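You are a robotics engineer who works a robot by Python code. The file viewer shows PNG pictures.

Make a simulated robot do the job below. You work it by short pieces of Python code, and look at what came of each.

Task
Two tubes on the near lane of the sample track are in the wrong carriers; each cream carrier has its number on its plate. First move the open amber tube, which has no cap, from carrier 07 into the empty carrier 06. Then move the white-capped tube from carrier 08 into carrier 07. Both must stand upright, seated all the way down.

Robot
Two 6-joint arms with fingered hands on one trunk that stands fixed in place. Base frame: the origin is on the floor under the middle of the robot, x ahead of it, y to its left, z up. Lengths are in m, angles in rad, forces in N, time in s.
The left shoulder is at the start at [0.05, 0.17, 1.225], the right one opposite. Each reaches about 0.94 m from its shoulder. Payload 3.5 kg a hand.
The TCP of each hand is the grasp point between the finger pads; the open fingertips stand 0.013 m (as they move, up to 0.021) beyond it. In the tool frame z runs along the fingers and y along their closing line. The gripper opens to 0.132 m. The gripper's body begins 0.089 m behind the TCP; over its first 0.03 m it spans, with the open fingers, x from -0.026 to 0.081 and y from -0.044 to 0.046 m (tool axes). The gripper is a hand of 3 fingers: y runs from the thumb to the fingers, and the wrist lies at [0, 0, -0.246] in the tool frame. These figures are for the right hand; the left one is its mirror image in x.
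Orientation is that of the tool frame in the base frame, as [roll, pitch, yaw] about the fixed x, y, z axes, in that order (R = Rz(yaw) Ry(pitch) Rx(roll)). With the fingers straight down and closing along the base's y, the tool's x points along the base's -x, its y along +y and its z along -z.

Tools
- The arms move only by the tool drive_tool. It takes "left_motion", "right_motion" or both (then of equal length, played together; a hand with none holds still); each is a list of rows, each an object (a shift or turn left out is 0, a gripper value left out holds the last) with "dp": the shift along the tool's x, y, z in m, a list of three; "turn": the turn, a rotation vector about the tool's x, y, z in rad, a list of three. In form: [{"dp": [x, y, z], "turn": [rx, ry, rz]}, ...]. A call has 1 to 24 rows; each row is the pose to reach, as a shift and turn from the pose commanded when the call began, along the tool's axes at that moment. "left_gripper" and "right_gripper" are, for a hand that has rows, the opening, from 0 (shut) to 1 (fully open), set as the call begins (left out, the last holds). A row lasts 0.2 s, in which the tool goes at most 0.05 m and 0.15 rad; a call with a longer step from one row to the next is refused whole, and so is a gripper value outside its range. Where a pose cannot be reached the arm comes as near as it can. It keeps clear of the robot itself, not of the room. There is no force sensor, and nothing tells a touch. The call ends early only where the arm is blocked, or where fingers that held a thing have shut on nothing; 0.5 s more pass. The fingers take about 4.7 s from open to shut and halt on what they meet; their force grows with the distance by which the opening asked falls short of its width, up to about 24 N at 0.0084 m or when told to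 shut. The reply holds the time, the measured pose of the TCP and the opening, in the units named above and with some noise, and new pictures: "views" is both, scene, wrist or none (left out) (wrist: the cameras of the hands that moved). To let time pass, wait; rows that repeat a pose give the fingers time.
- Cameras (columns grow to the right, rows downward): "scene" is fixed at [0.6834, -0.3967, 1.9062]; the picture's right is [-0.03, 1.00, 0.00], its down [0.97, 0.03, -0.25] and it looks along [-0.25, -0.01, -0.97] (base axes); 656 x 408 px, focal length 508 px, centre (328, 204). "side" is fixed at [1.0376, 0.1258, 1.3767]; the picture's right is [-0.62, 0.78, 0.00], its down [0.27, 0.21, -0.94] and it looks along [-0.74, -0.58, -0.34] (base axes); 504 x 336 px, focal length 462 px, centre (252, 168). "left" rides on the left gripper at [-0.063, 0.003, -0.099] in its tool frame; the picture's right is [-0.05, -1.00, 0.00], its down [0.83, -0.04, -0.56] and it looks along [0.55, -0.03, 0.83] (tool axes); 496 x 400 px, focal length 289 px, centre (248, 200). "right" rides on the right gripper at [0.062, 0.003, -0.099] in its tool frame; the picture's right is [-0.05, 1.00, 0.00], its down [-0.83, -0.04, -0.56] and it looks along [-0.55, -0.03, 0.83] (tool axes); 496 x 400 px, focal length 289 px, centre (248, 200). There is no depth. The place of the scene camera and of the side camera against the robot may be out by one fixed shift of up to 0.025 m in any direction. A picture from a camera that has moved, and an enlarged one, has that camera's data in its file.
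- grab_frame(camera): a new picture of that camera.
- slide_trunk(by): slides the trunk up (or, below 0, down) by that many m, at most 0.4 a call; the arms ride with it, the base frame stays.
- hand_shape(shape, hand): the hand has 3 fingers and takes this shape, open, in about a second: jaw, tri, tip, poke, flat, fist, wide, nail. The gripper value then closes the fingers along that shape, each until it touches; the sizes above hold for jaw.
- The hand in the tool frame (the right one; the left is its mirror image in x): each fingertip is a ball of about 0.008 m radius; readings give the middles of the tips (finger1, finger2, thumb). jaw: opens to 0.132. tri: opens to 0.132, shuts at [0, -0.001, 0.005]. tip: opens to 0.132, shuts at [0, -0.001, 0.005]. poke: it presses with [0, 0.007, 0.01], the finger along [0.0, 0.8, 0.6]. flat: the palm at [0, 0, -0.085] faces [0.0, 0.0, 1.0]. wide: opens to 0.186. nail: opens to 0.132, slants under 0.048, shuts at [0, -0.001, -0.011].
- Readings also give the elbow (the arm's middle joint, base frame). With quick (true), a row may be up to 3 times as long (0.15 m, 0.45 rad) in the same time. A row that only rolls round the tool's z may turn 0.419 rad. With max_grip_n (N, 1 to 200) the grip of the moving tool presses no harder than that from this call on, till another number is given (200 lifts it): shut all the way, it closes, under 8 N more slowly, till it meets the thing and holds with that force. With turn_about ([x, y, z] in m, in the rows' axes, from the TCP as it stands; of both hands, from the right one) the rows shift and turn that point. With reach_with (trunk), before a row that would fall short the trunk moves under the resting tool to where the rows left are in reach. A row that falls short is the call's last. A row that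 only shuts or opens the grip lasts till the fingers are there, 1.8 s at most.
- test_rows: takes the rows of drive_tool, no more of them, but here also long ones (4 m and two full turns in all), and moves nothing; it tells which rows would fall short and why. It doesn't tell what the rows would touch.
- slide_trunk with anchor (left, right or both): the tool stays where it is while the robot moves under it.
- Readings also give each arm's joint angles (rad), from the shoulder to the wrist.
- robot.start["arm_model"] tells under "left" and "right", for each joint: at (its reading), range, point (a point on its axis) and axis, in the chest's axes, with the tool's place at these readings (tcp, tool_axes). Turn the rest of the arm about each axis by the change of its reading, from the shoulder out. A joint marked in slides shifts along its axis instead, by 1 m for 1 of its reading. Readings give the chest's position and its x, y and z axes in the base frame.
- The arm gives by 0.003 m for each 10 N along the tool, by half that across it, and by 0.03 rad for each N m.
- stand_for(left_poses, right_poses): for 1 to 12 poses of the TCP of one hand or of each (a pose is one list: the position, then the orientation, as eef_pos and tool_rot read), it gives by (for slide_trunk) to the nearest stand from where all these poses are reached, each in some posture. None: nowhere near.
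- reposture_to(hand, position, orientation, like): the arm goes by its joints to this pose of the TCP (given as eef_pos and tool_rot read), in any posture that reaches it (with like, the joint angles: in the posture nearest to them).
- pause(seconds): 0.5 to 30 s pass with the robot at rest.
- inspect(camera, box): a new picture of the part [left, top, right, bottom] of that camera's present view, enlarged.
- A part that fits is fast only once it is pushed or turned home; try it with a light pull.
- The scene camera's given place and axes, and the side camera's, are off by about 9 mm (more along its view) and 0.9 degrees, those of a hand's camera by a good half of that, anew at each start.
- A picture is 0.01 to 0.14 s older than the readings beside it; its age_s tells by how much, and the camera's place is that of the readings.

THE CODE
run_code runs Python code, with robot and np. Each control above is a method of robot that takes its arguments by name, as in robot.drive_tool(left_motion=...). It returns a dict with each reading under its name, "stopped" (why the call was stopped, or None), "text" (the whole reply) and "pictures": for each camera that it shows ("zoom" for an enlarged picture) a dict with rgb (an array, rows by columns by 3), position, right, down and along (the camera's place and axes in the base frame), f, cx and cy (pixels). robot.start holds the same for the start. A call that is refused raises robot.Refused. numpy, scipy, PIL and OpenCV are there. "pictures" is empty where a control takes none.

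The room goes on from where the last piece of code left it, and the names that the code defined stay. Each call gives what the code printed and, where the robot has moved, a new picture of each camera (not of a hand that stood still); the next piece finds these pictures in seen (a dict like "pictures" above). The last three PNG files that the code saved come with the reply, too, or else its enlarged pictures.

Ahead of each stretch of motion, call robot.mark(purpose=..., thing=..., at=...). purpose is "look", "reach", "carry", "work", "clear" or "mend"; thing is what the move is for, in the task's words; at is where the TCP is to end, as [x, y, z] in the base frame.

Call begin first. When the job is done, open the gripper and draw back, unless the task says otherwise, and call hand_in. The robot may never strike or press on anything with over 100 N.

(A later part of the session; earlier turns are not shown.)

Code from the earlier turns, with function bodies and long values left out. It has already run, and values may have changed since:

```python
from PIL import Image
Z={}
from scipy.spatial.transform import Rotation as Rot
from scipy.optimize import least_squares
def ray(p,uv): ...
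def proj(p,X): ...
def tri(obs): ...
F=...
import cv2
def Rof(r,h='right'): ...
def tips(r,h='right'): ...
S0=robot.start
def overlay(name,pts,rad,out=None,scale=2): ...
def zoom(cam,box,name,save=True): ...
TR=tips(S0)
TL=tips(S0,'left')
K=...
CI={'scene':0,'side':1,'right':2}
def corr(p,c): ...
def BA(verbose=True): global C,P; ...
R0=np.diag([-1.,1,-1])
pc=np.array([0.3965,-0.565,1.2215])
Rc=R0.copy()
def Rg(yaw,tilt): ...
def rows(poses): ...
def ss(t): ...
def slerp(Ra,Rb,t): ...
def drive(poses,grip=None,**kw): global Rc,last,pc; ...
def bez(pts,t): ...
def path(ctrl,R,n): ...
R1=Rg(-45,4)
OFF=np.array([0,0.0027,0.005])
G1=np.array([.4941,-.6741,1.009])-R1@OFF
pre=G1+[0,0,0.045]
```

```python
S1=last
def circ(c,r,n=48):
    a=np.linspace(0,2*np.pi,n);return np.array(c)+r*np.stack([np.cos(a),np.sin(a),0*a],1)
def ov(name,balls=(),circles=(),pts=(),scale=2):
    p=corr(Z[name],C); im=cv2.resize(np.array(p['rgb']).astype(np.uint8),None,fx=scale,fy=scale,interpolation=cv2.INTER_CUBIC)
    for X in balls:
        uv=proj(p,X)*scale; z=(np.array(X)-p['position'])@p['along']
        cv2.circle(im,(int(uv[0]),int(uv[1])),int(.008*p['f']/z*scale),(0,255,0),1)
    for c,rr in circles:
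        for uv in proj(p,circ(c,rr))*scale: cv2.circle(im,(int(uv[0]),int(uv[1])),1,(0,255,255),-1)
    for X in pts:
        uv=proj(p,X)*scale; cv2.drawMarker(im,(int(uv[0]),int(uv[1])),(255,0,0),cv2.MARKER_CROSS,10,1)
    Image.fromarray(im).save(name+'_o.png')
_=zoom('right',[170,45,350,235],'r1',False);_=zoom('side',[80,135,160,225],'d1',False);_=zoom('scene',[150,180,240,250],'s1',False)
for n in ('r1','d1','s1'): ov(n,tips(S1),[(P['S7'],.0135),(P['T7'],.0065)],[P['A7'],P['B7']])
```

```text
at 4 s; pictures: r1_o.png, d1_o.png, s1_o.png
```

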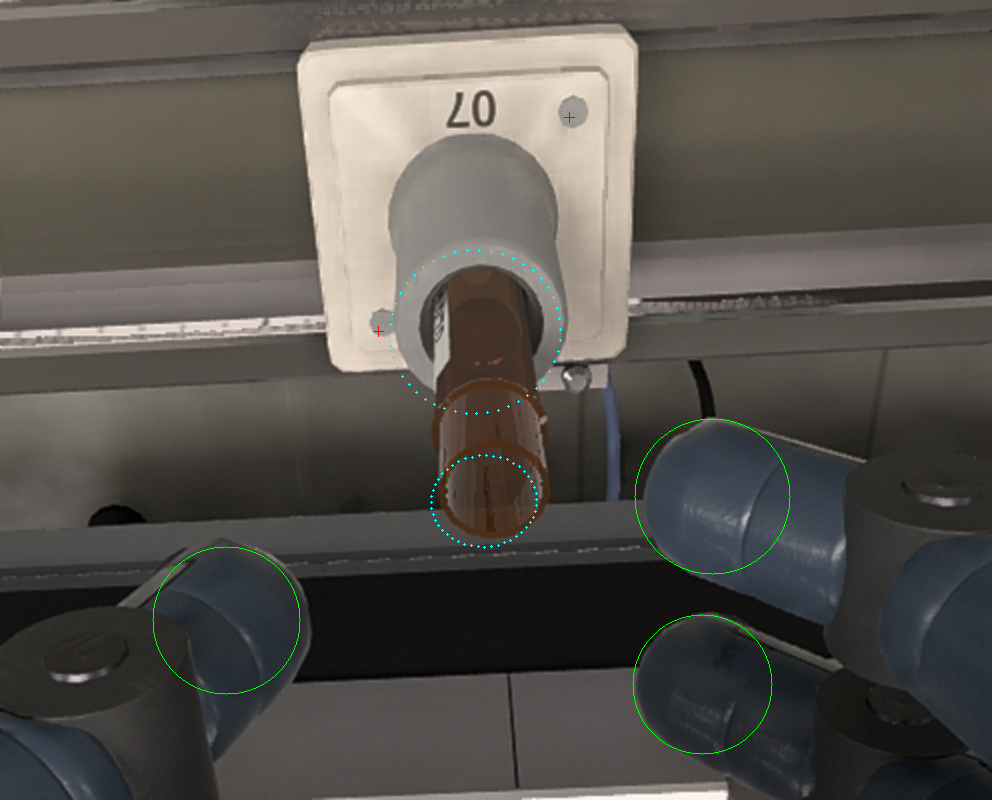

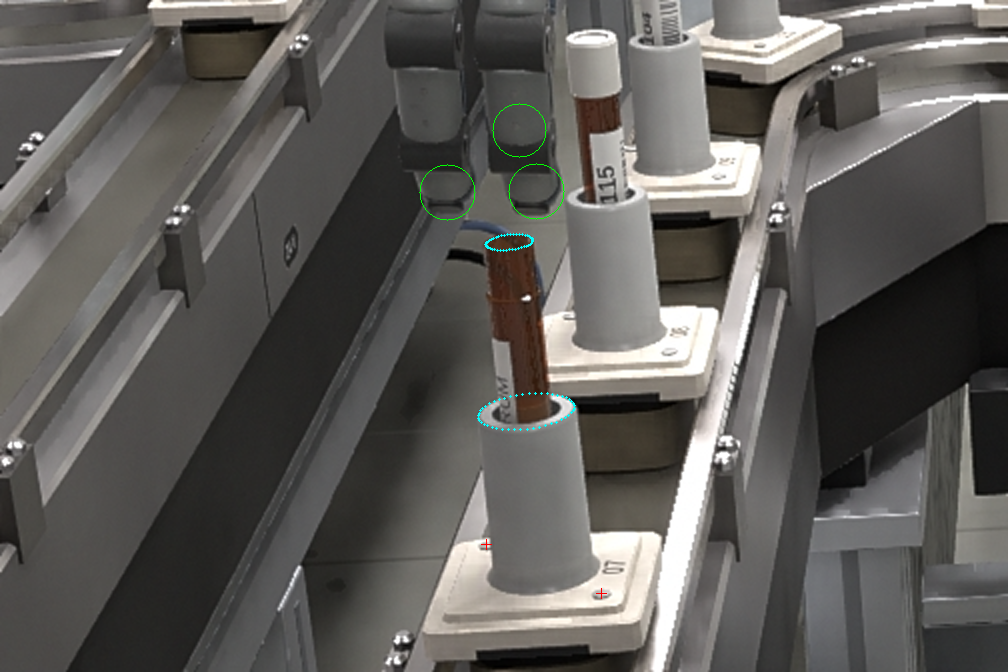

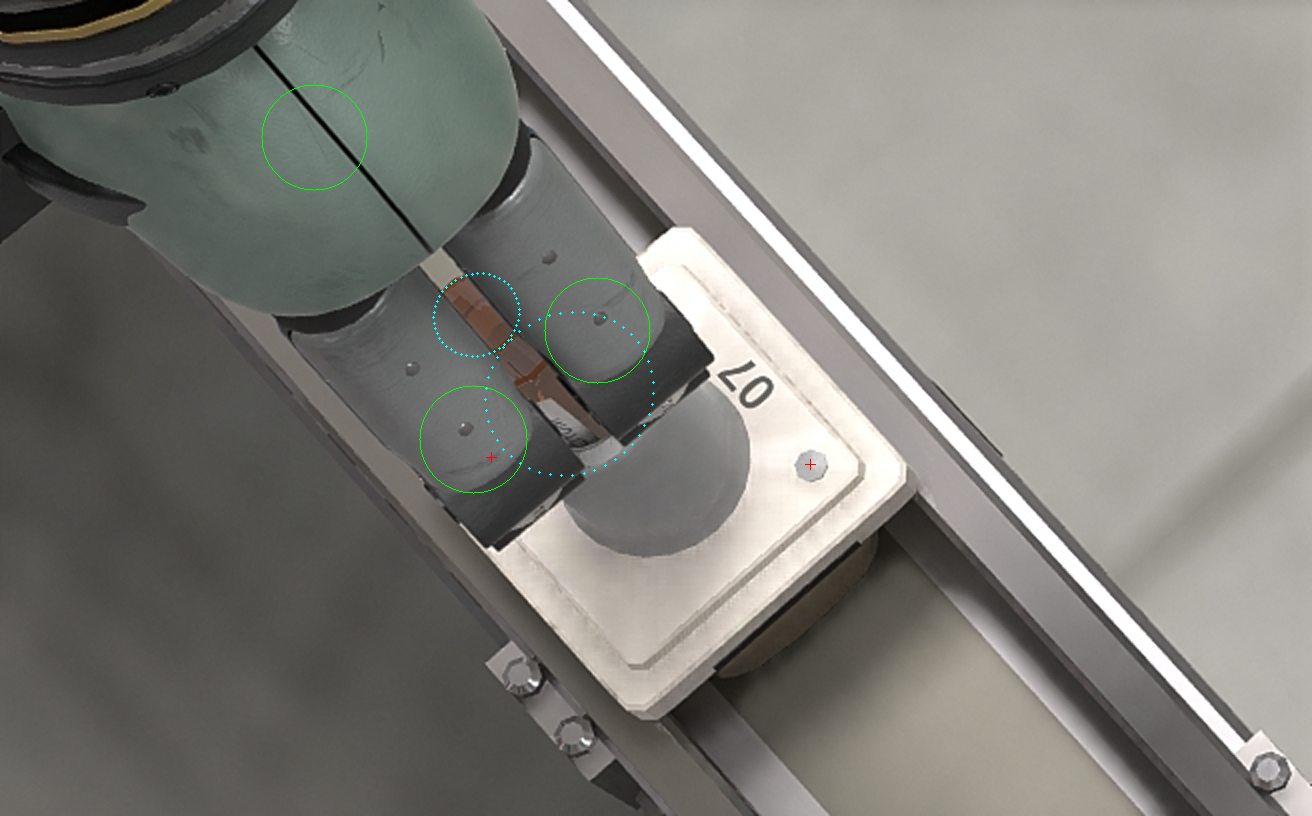

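```python
for k,uv in {'A7':(573,111),'B7':(383,322),'S7':(481,323),'T7':(494,490)}.items(): F[k].append(('r1',(uv[0]/2,uv[1]/2)))
T1=tips(S1)
K+=[('r1',(361,248),T1[0],.001),('r1',(353,340),T1[1],.001),('r1',(118.5,308),T1[2],.001),('d1',(267.5,95),T1[0],.001),('d1',(222.5,95.5),T1[1],.001)]
BA(False)
print(T1, (T1[0]+T1[1])/4+T1[2]/2)
for n in ('r1',): print(Z[n]['position'],seen['right']['position'])
```

```text
cost 12.183676515300249
[[ 0.0002  0.0027 -0.0042 -0.0055 -0.0028  0.0026]
 [-0.0008  0.0015  0.0052 -0.0039  0.0022  0.0029]
 [-0.0033 -0.0009 -0.0088  0.0067  0.007   0.0048]] [ 0.0102 -0.0045 -0.0048]
A7 [ 0.4942 -0.6461  0.9269] [0.0005 0.0005 0.0008]
B7 [ 0.4945 -0.6999  0.9269] [0.0005 0.0006 0.0009]
S7 [ 0.4942 -0.673   0.9773] [0.0005 0.0005 0.0007]
T7 [ 0.4938 -0.6731  1.0294] [0.0005 0.0005 0.0007]
A6 [ 0.6621 -0.4785  0.9268] [0.0008 0.0008 0.0009]
B6 [ 0.6564 -0.5319  0.9269] [0.0008 0.0007 0.0009]
S6 [ 0.6591 -0.5053  0.9773] [0.0008 0.0007 0.0008]
A8 [ 0.3608 -0.7794  0.927 ] [0.0007 0.0008 0.0009]
S8 [ 0.3607 -0.8064  0.9773] [0.0007 0.0008 0.0008]
T8 [ 0.3605 -0.806   1.0343] [0.0008 0.0009 0.0009]
A5 [ 0.7763 -0.3641  0.9269] [0.0012 0.001  0.0009]
B5 [ 0.7762 -0.4178  0.9269] [0.0012 0.001  0.0009]
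T5 [ 0.7764 -0.391   1.0336] [0.0011 0.001  0.0008]
S5 [ 0.7763 -0.3909  0.9772] [0.0012 0.001  0.0008]
B8 [ 0.3604 -0.8332  0.9268] [0.0008 0.0009 0.001 ]
[[ 0.501  -0.6488  1.0525]
 [ 0.5183 -0.6653  1.0535]
 [ 0.4729 -0.6935  1.0538]] [ 0.4913 -0.6753  1.0534]
[ 0.4448 -0.6245  1.1538] [ 0.4448 -0.6245  1.1538]
at 4 s; pictures: none, as the robot has not moved
```

```python
BI=np.array([.0005,-.0005,.0008])
G1=np.array([.4939,-.6731,1.007])-R1@OFF+BI
robot.mark(purpose='reach',thing='open amber tube in carrier 07',at=[float(v) for v in G1])
r=drive(path([G1],R1,6),grip=0.18)
r=drive([(G1,R1)],grip=0.0,max_grip_n=8)
S2=last
_=zoom('right',[180,110,340,290],'r2',False);_=zoom('side',[80,135,160,225],'d2',False)
for n in ('r2','d2'): ov(n,tips(S2),[(P['S7'],.0135),(P['T7'],.0065)],[P['A7'],P['B7']])
```

```text
stopped None t 5.6
cmd [ 0.4922 -0.6753  1.0128] meas [0.4918, -0.6748, 1.0111] rot err [ 0.0014  0.0008 -0.0028] gap 0.0235
[[0.0123, 0.0195, 0.0046], [-0.0128, 0.0202, 0.0053], [0.0003, -0.0207, 0.0044]] [0.852, 1.625, 0.0, 0.234, 0.003, -1.555, -1.639] [0.0015, -0.0014, 1.2245]
stopped None t 7.3
cmd [ 0.4922 -0.6753  1.0128] meas [0.4918, -0.6748, 1.0112] rot err [ 0.0014  0.0008 -0.0028] gap 0.0058
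[[0.0116, 0.01, 0.0052], [-0.0122, 0.0107, 0.0046], [0.0002, -0.0099, 0.0041]] [0.852, 1.625, 0.0, 0.234, 0.003, -1.555, -1.639] [0.0015, -0.0014, 1.2245]
at 7 s; pictures: scene, right, side, r2_o.png, d2_o.png
```

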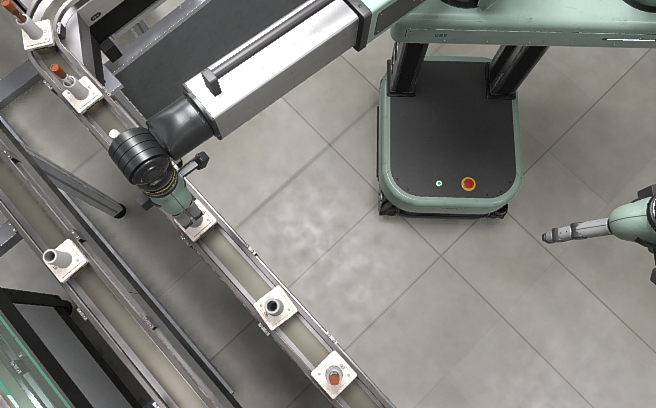

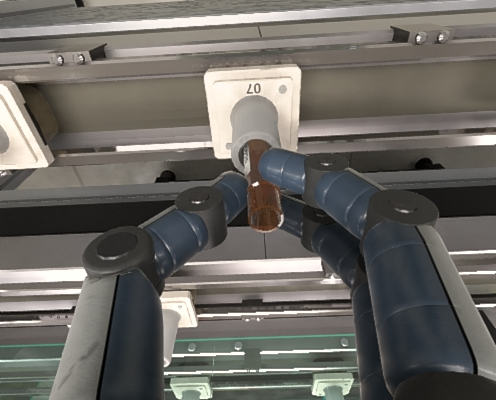

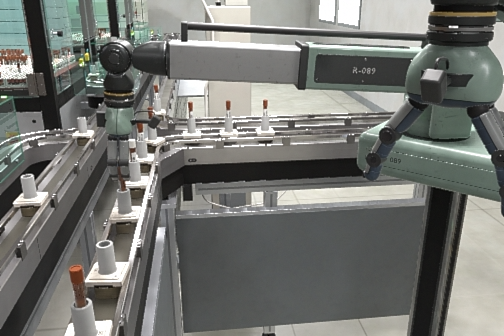

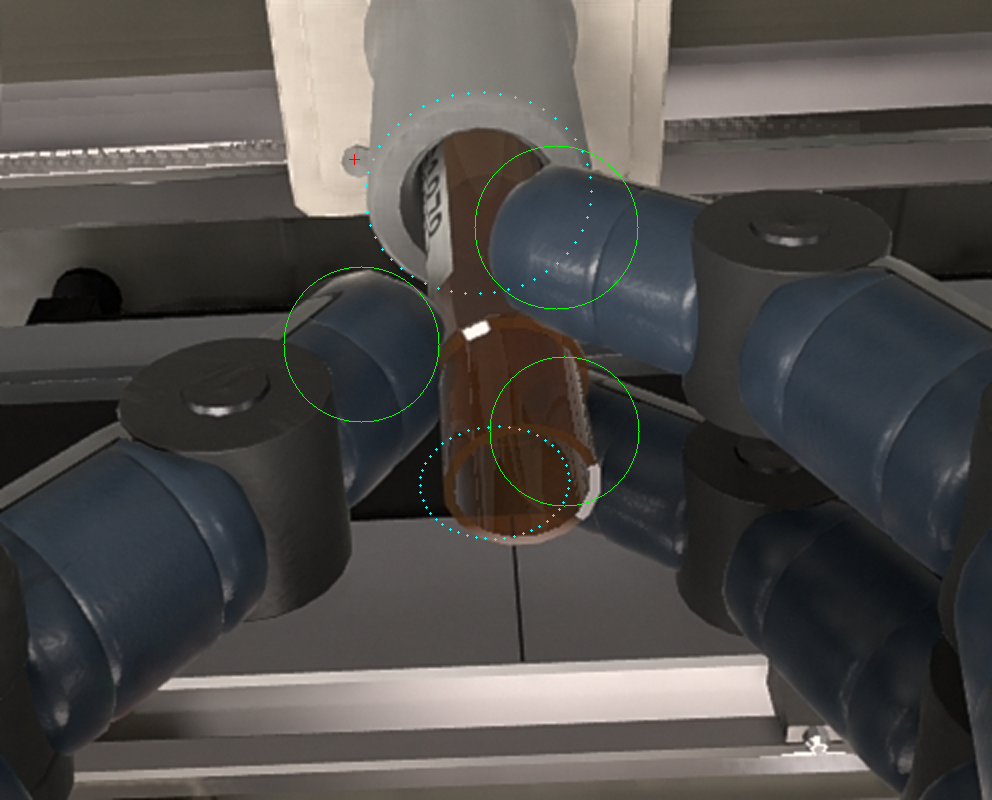

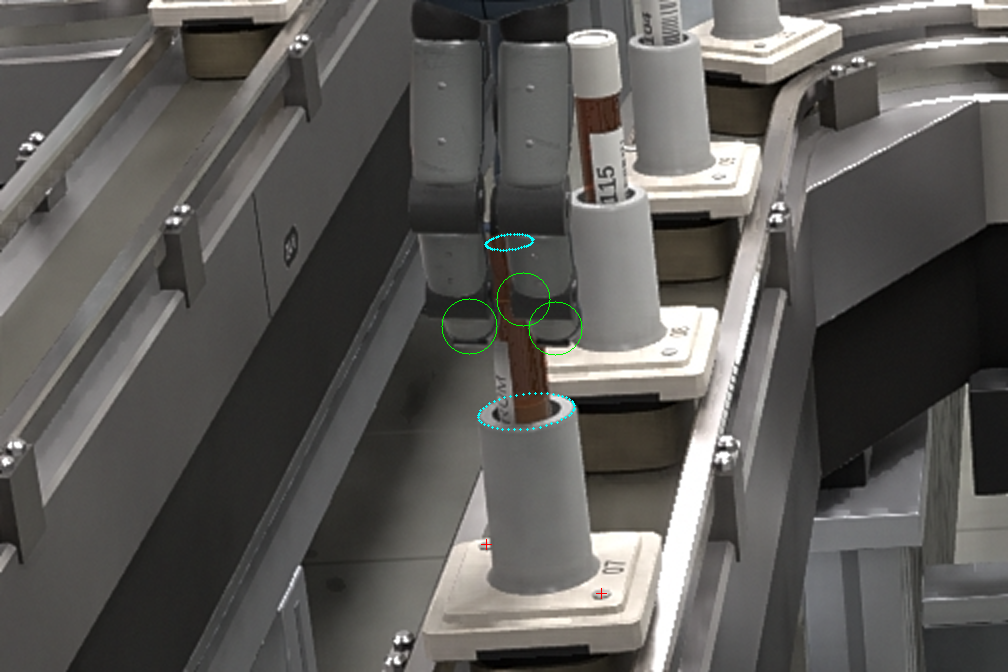

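```python
D76=P['S6']-P['S7']
robot.mark(purpose='carry',thing='open amber tube to carrier 06',at=[float(v) for v in G1+D76])
r=drive(path([G1+[0,0,0.072]],R1,9))
S3=last
_=zoom('right',[190,60,330,250],'r3',False);_=zoom('side',[80,130,160,220],'d3',False);_=zoom('scene',[150,180,240,250],'s3',False)
def held(S,X,Sg): return np.array(S['right_eef_pos'])+Rof(S)@Rof(Sg).T@(X-np.array(Sg['right_eef_pos']))
tt=held(S3,P['T7'],S2)
for n in ('r3','d3','s3'): ov(n,[],[(P['S7'],.0135),(tt,.0065),(tt-[0,0,.1],.0065)],[P['A7'],P['B7']])
```

```text
stopped None t 9.5
cmd [ 0.4922 -0.6753  1.0848] meas [0.4922, -0.6746, 1.0848] rot err [ 0.0026 -0.0032  0.0002] gap 0.0052
[[0.0116, 0.01, 0.0052], [-0.0122, 0.0107, 0.0046], [0.0002, -0.0099, 0.0041]] [0.852, 1.733, 0.0, 0.243, 0.003, -1.663, -1.637] [0.0015, -0.0014, 1.2245]
at 9 s; pictures: scene, right, side, r3_o.png, d3_o.png, s3_o.png
```

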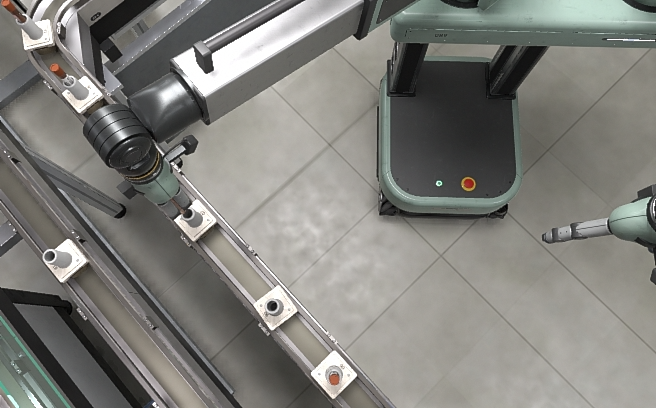

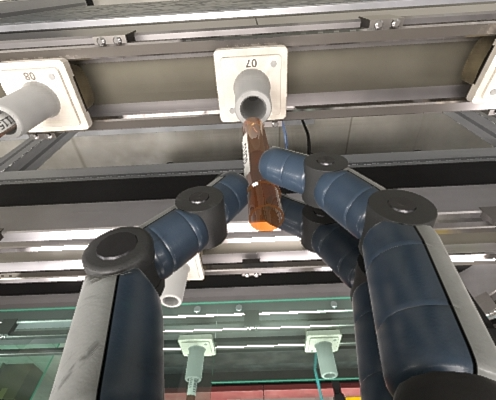

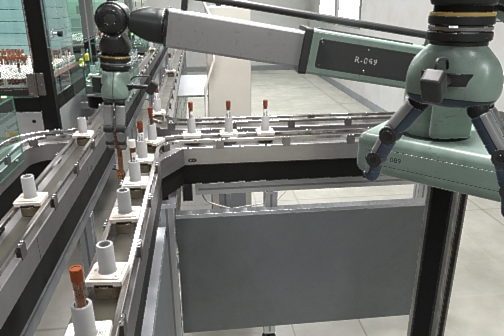

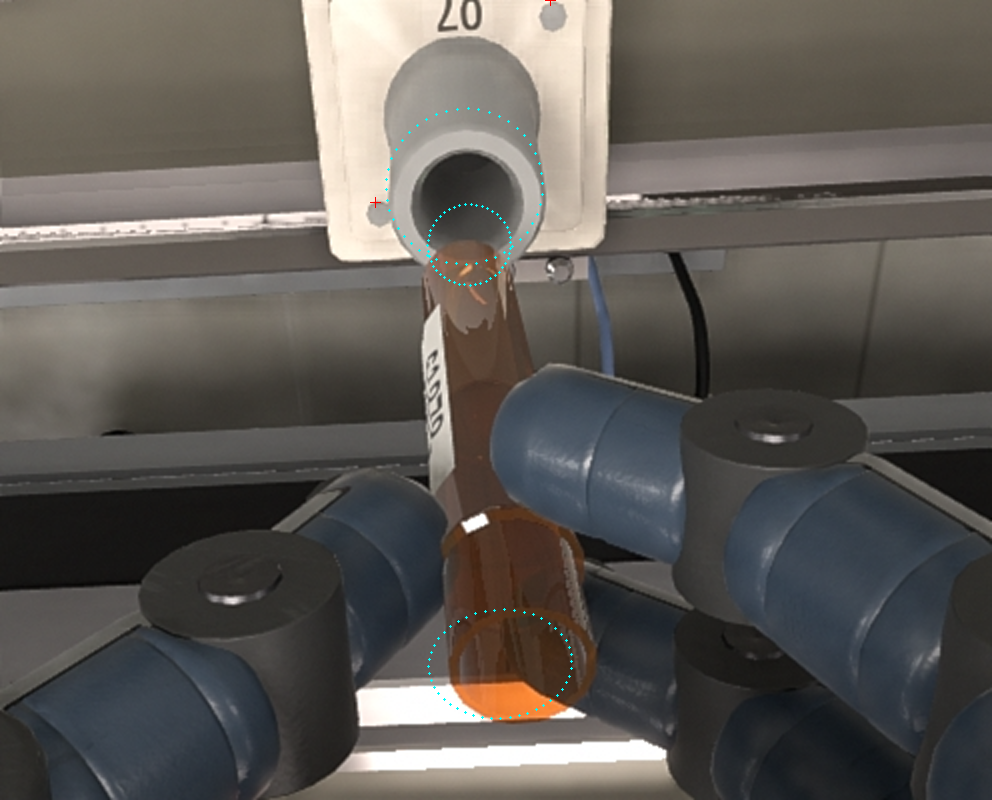

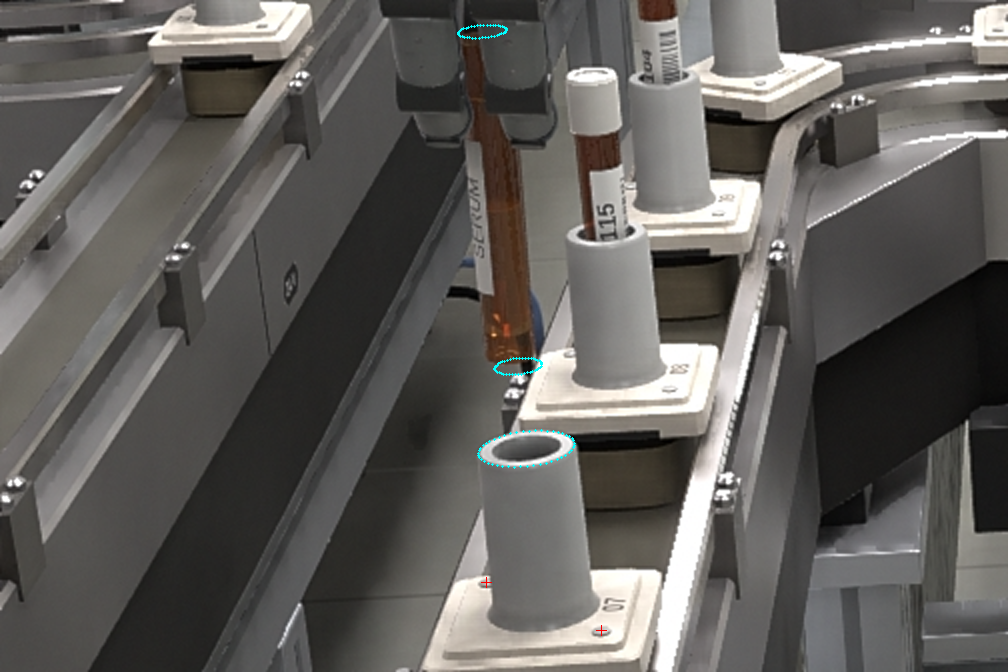

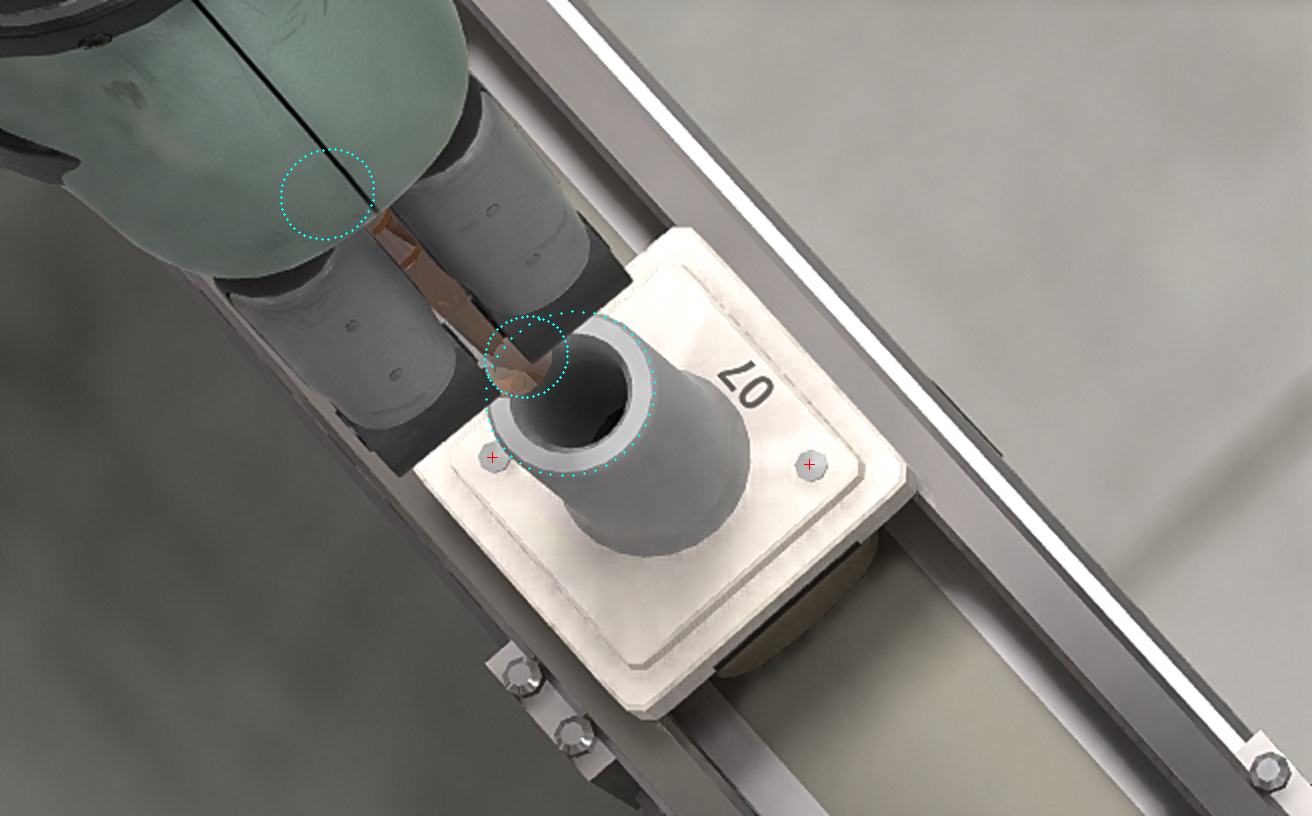

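```python
def align(a):
    a=a/np.linalg.norm(a); v=np.cross(a,[0,0,1.]); return Rot.from_rotvec(v).as_matrix()
Bg=P['T7']-[0,0,.1]
Bt=R1.T@(Bg-G1)   # tube bottom in the commanded tool frame
R1b=align(np.array([.0013,.0013,.1]))@R1
tgt=np.array([P['S6'][0],P['S6'][1],0.9773+0.008])
H6=tgt-R1b@Bt
print(H6)
ps=path([pc+[0.04,0.04,0.008],H6+[0,0,0.035],H6],R1b,14)
print(robot.test_rows(right_motion=rows(ps))['text'])
r=drive(ps)
S4=last
_=zoom('right',[190,60,330,250],'r4',False);_=zoom('side',[55,165,155,275],'d4',False);_=zoom('scene',[235,272,315,342],'s4',False)
for n in ('r4','d4','s4'): ov(n,[],[(P['S6'],.0135),(tgt,.0065),(tgt+[0,0,.1],.0065)],[P['A6'],P['B6']])
```

```text
[ 0.6564 -0.5085  1.0686]
every row is in reach
right fingertips at the last pose, as now bent (base frame): [[0.655, -0.493, 1.063], [0.672, -0.509, 1.065], [0.649, -0.515, 1.065]]
stopped None t 12.6
cmd [ 0.6564 -0.5085  1.0686] meas [0.6569, -0.5077, 1.0691] rot err [-0.0043  0.0028 -0.002 ] gap 0.0052
[[0.0116, 0.01, 0.0052], [-0.0122, 0.0107, 0.0046], [0.0002, -0.0099, 0.0041]] [0.508, 1.703, 0.0, 0.262, 0.0, -1.634, -1.293] [0.0017, -0.0011, 1.2245]
at 13 s; pictures: scene, right, side, r4_o.png, d4_o.png, s4_o.png
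```

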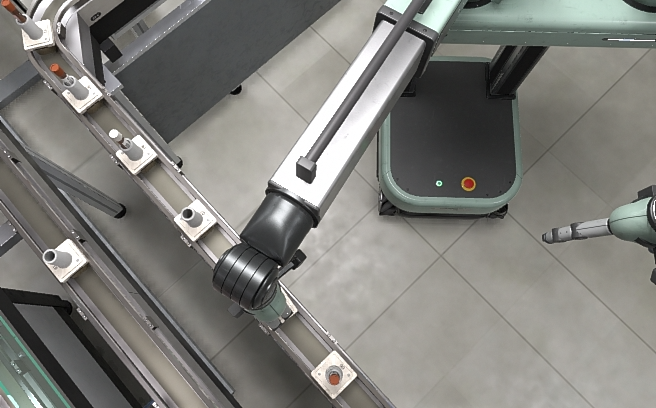

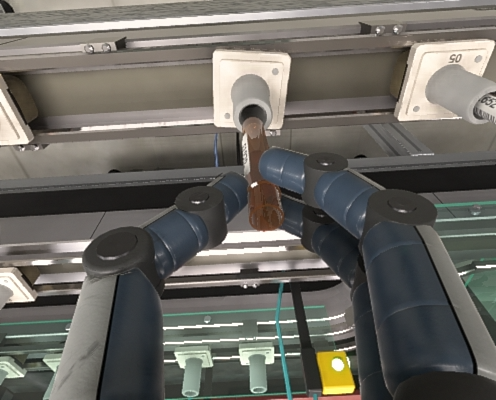

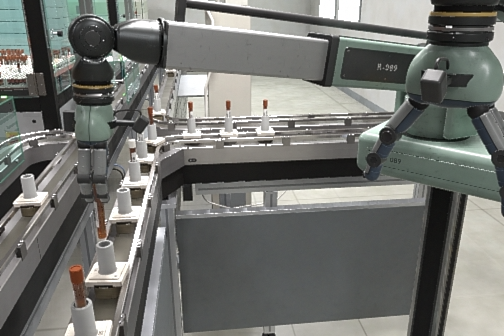

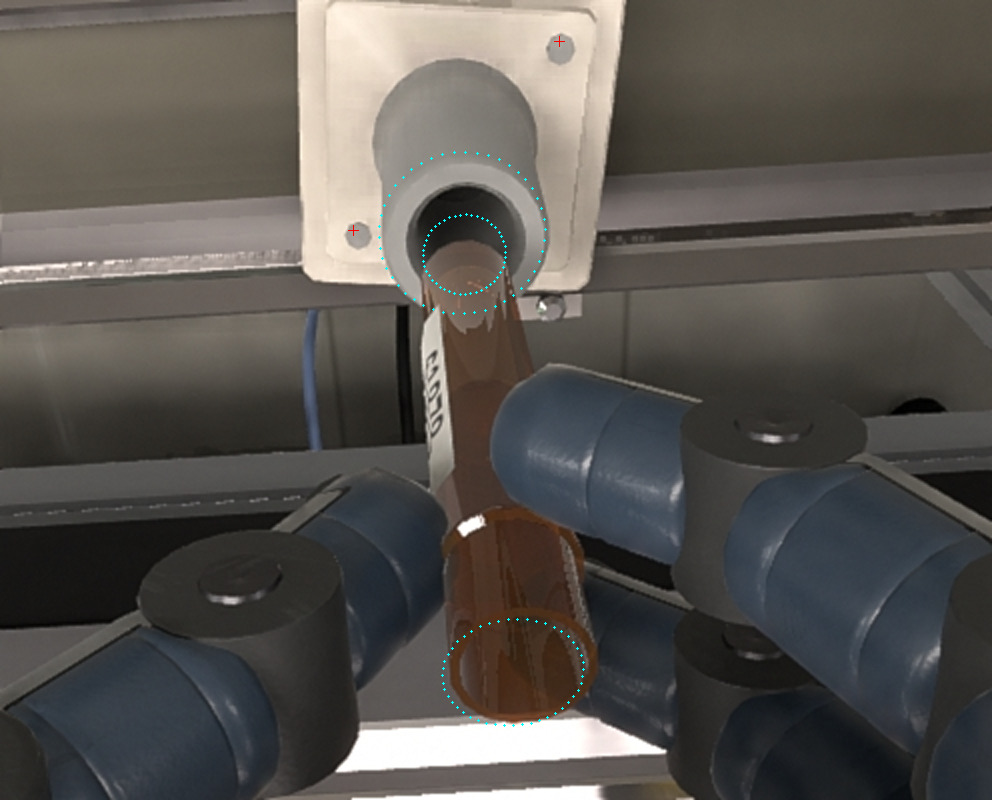

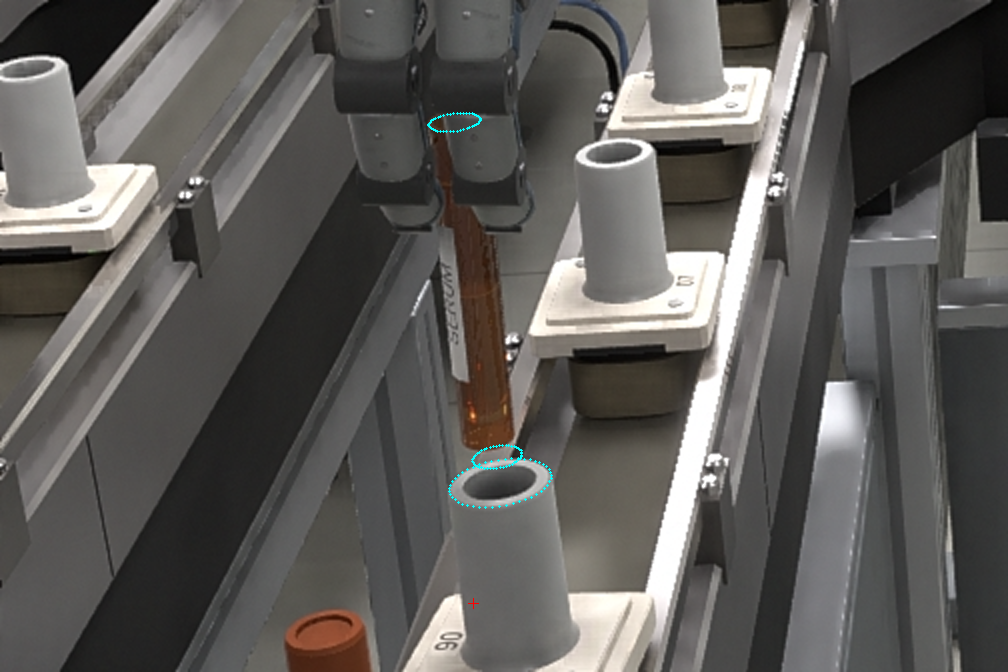

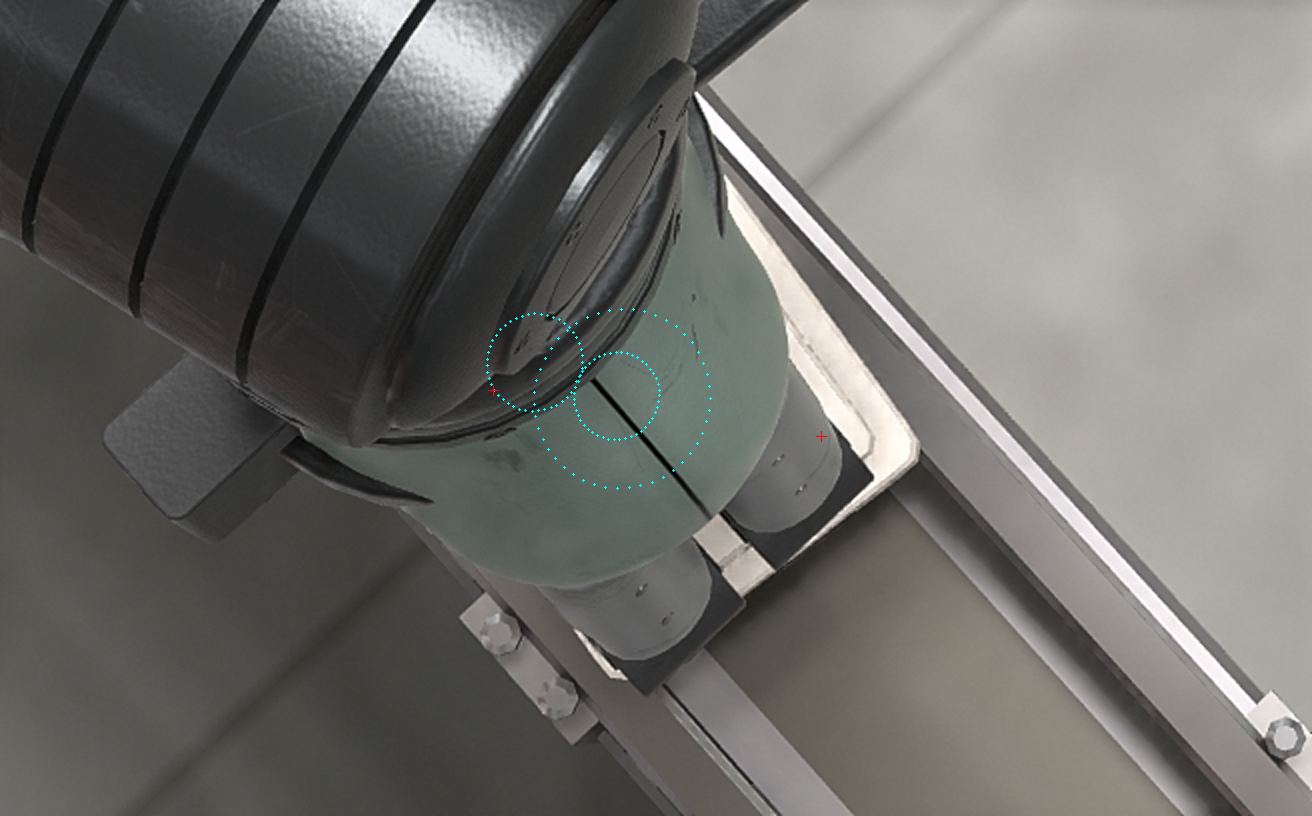

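```python
def tric(obs,scale=2):
    A=np.zeros((3,3));b=np.zeros(3);rs=[ray(corr(Z[n],C),np.array(uv)/scale) for n,uv in obs]
    for o,d in rs:
        M=np.eye(3)-np.outer(d,d);A+=M;b+=M@o
    X=np.linalg.solve(A,b)
    return X,np.array([np.linalg.norm(np.cross(X-o,d)) for o,d in rs])
b4,e=tric([('r4',(463,273)),('d4',(488,438))]);print(b4,e,b4-P['S6'])
print(tric([('r3',(463,264)),('d3',(510,356))]))
print(tric([('r4',(521,660)),('d4',(452,124))]))
_=zoom('side',[72,195,132,255],'d4b',False)
ov('d4b',[],[(P['S6']+[0,0,h],.0065) for h in (0,.012,.04,.07)])
```

```text
[ 0.6597 -0.5065  0.9909] [0.0007 0.0007] [ 0.0006 -0.0013  0.0136]
(array([ 0.4948, -0.675 ,  1.0058]), array([0.0002, 0.0002]))
(array([ 0.6596, -0.5047,  1.0846]), array([0.0008, 0.0008]))
at 13 s; pictures: d4b_o.png
```

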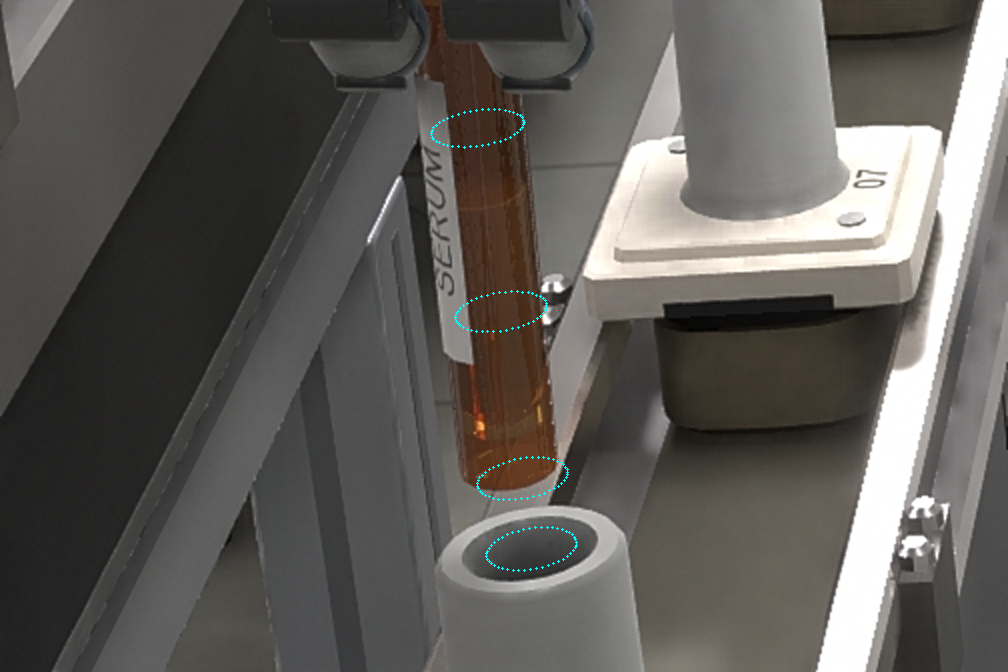

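```python
cxy=pc+[-.0008,.0011,0]
r=drive(path([cxy+[0,0,-.004],cxy+[0,0,-.012],cxy+[0,0,-.024]],Rc,5))
S5=last
_=zoom('right',[190,60,330,250],'r5',False);_=zoom('side',[72,200,142,290],'d5',False)
ov('r5',[],[(P['S6'],.0135)],[P['A6'],P['B6']])
ov('d5',[],[(P['S6']+[0,0,h],.0065) for h in (0,.03,.06)],[P['A6']])
```

```text
stopped None t 13.9
cmd [ 0.6556 -0.5074  1.0446] meas [0.6555, -0.5062, 1.0462] rot err [-0.0043  0.0028 -0.002 ] gap 0.0052
[[0.0116, 0.01, 0.0052], [-0.0122, 0.0107, 0.0046], [0.0002, -0.0099, 0.0041]] [0.506, 1.67, 0.0, 0.258, 0.0, -1.6, -1.293] [0.0017, -0.0011, 1.2245]
at 14 s; pictures: scene, right, side, r5_o.png, d5_o.png
```

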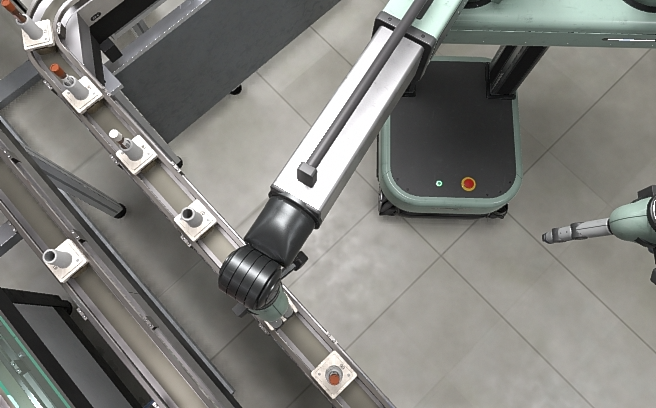

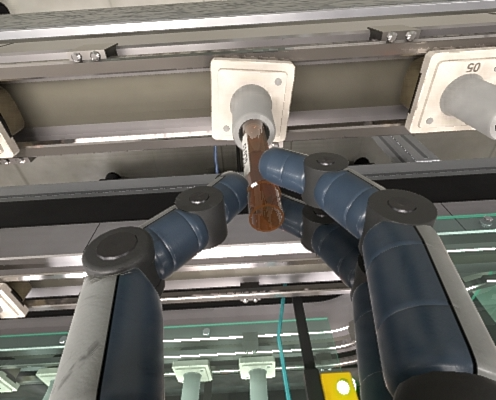

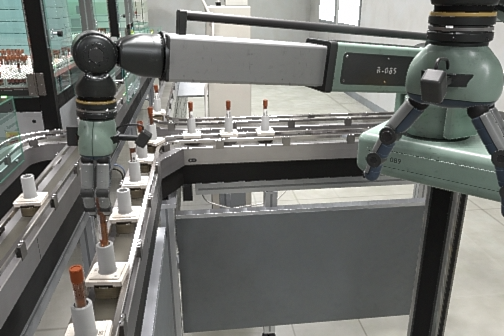

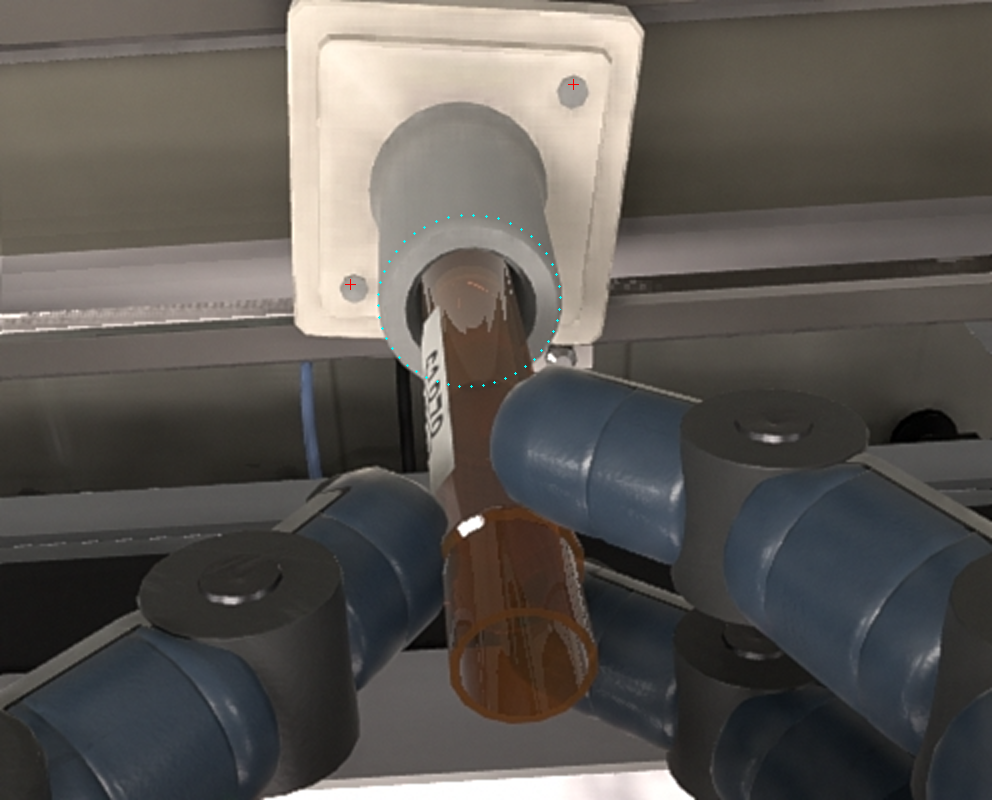

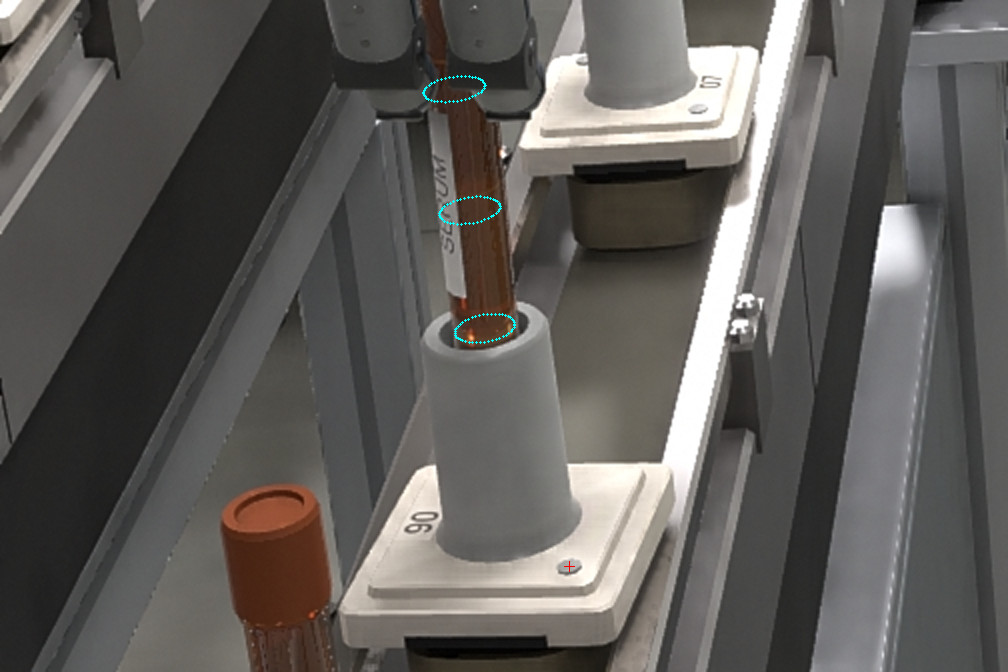

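```python
r=drive(path([[pc[0],pc[1],1.0098]],Rc,7))
S6=last
_=zoom('right',[190,60,330,250],'r6',False);_=zoom('side',[72,200,142,290],'d6',False)
T6=P['S6']+[0,0,P['T7'][2]-P['S7'][2]]
ov('r6',[],[(P['S6'],.0135),(T6,.0065)],[P['A6'],P['B6']])
ov('d6',tips(S6),[(P['S6'],.0065),(T6,.0065)],[P['A6']])
```

```text
stopped None t 15.7
cmd [ 0.6556 -0.5074  1.0098] meas [0.6548, -0.5068, 1.0116] rot err [-0.0043  0.0028 -0.002 ] gap 0.0051
[[0.0116, 0.01, 0.0052], [-0.0122, 0.0107, 0.0046], [0.0002, -0.0099, 0.0041]] [0.506, 1.62, 0.0, 0.257, 0.002, -1.55, -1.293] [0.0014, -0.001, 1.2246]
at 16 s; pictures: scene, right, side, r6_o.png, d6_o.png
```

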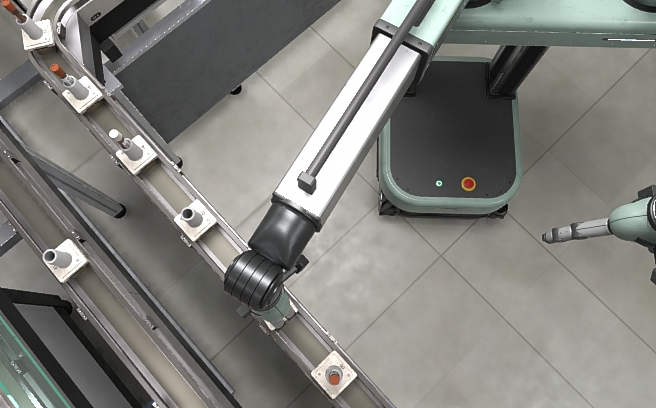

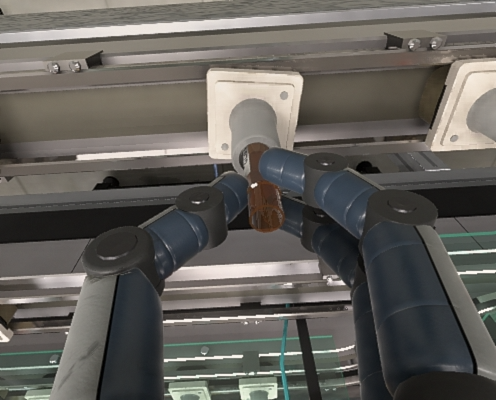

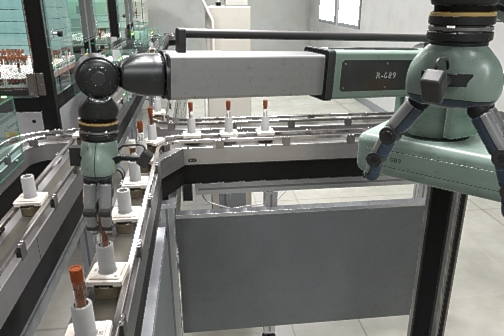

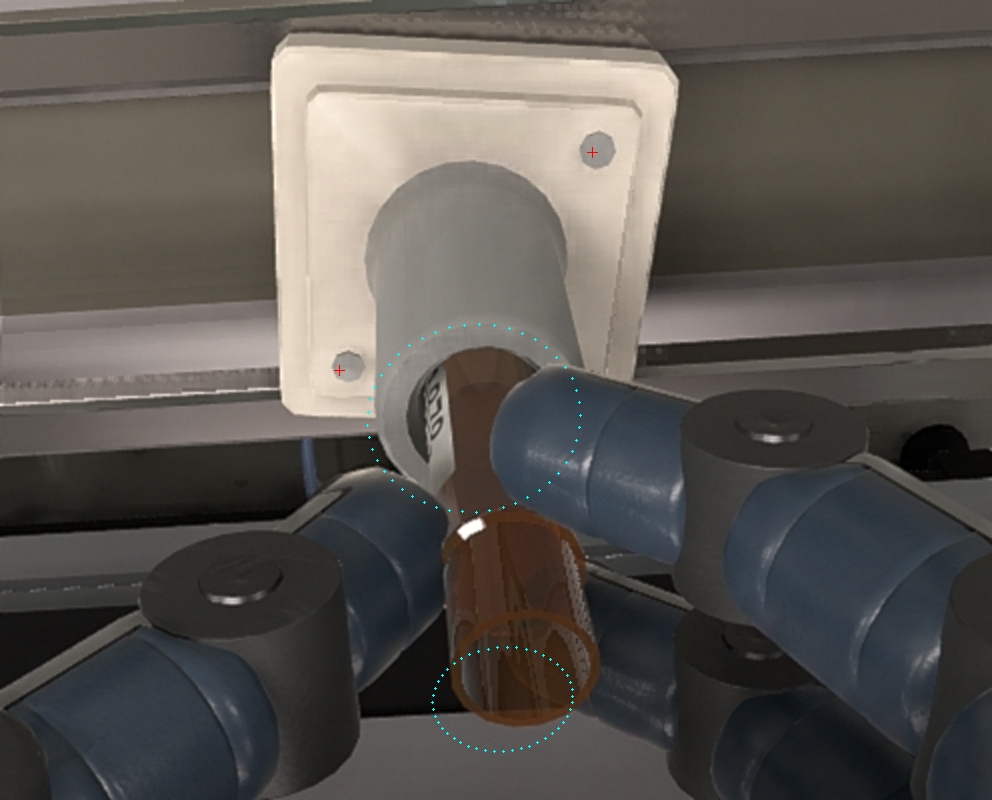

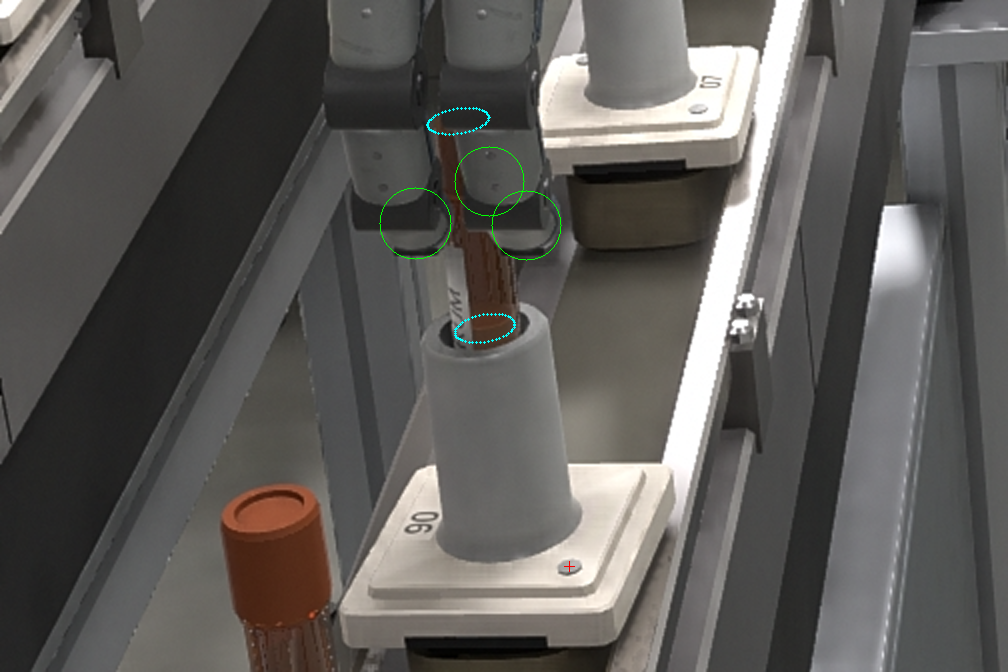

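```python
robot.mark(purpose='clear',thing='open amber tube in carrier 06',at=[float(pc[0]),float(pc[1]),1.06])
r=drive([(pc,Rc)],grip=0.2)
_=zoom('right',[190,60,330,250],'r7',False);_=zoom('side',[72,200,142,290],'d7',False)
ov('r7',[],[(P['S6'],.0135),(T6,.0065)],[P['A6'],P['B6']])
ov('d7',[],[(P['S6'],.0065),(T6,.0065)],[P['A6']])
```

```text
stopped None t 16.6
cmd [ 0.6556 -0.5074  1.0098] meas [0.6554, -0.506, 1.011] rot err [-0.0043  0.0028 -0.002 ] gap 0.029
[[0.0122, 0.0219, 0.0043], [-0.0117, 0.0217, 0.0059], [0.0001, -0.023, 0.0046]] [0.506, 1.62, 0.0, 0.257, 0.0, -1.55, -1.293] [0.0017, -0.0011, 1.2245]
at 17 s; pictures: scene, right, side, r7_o.png, d7_o.png
```

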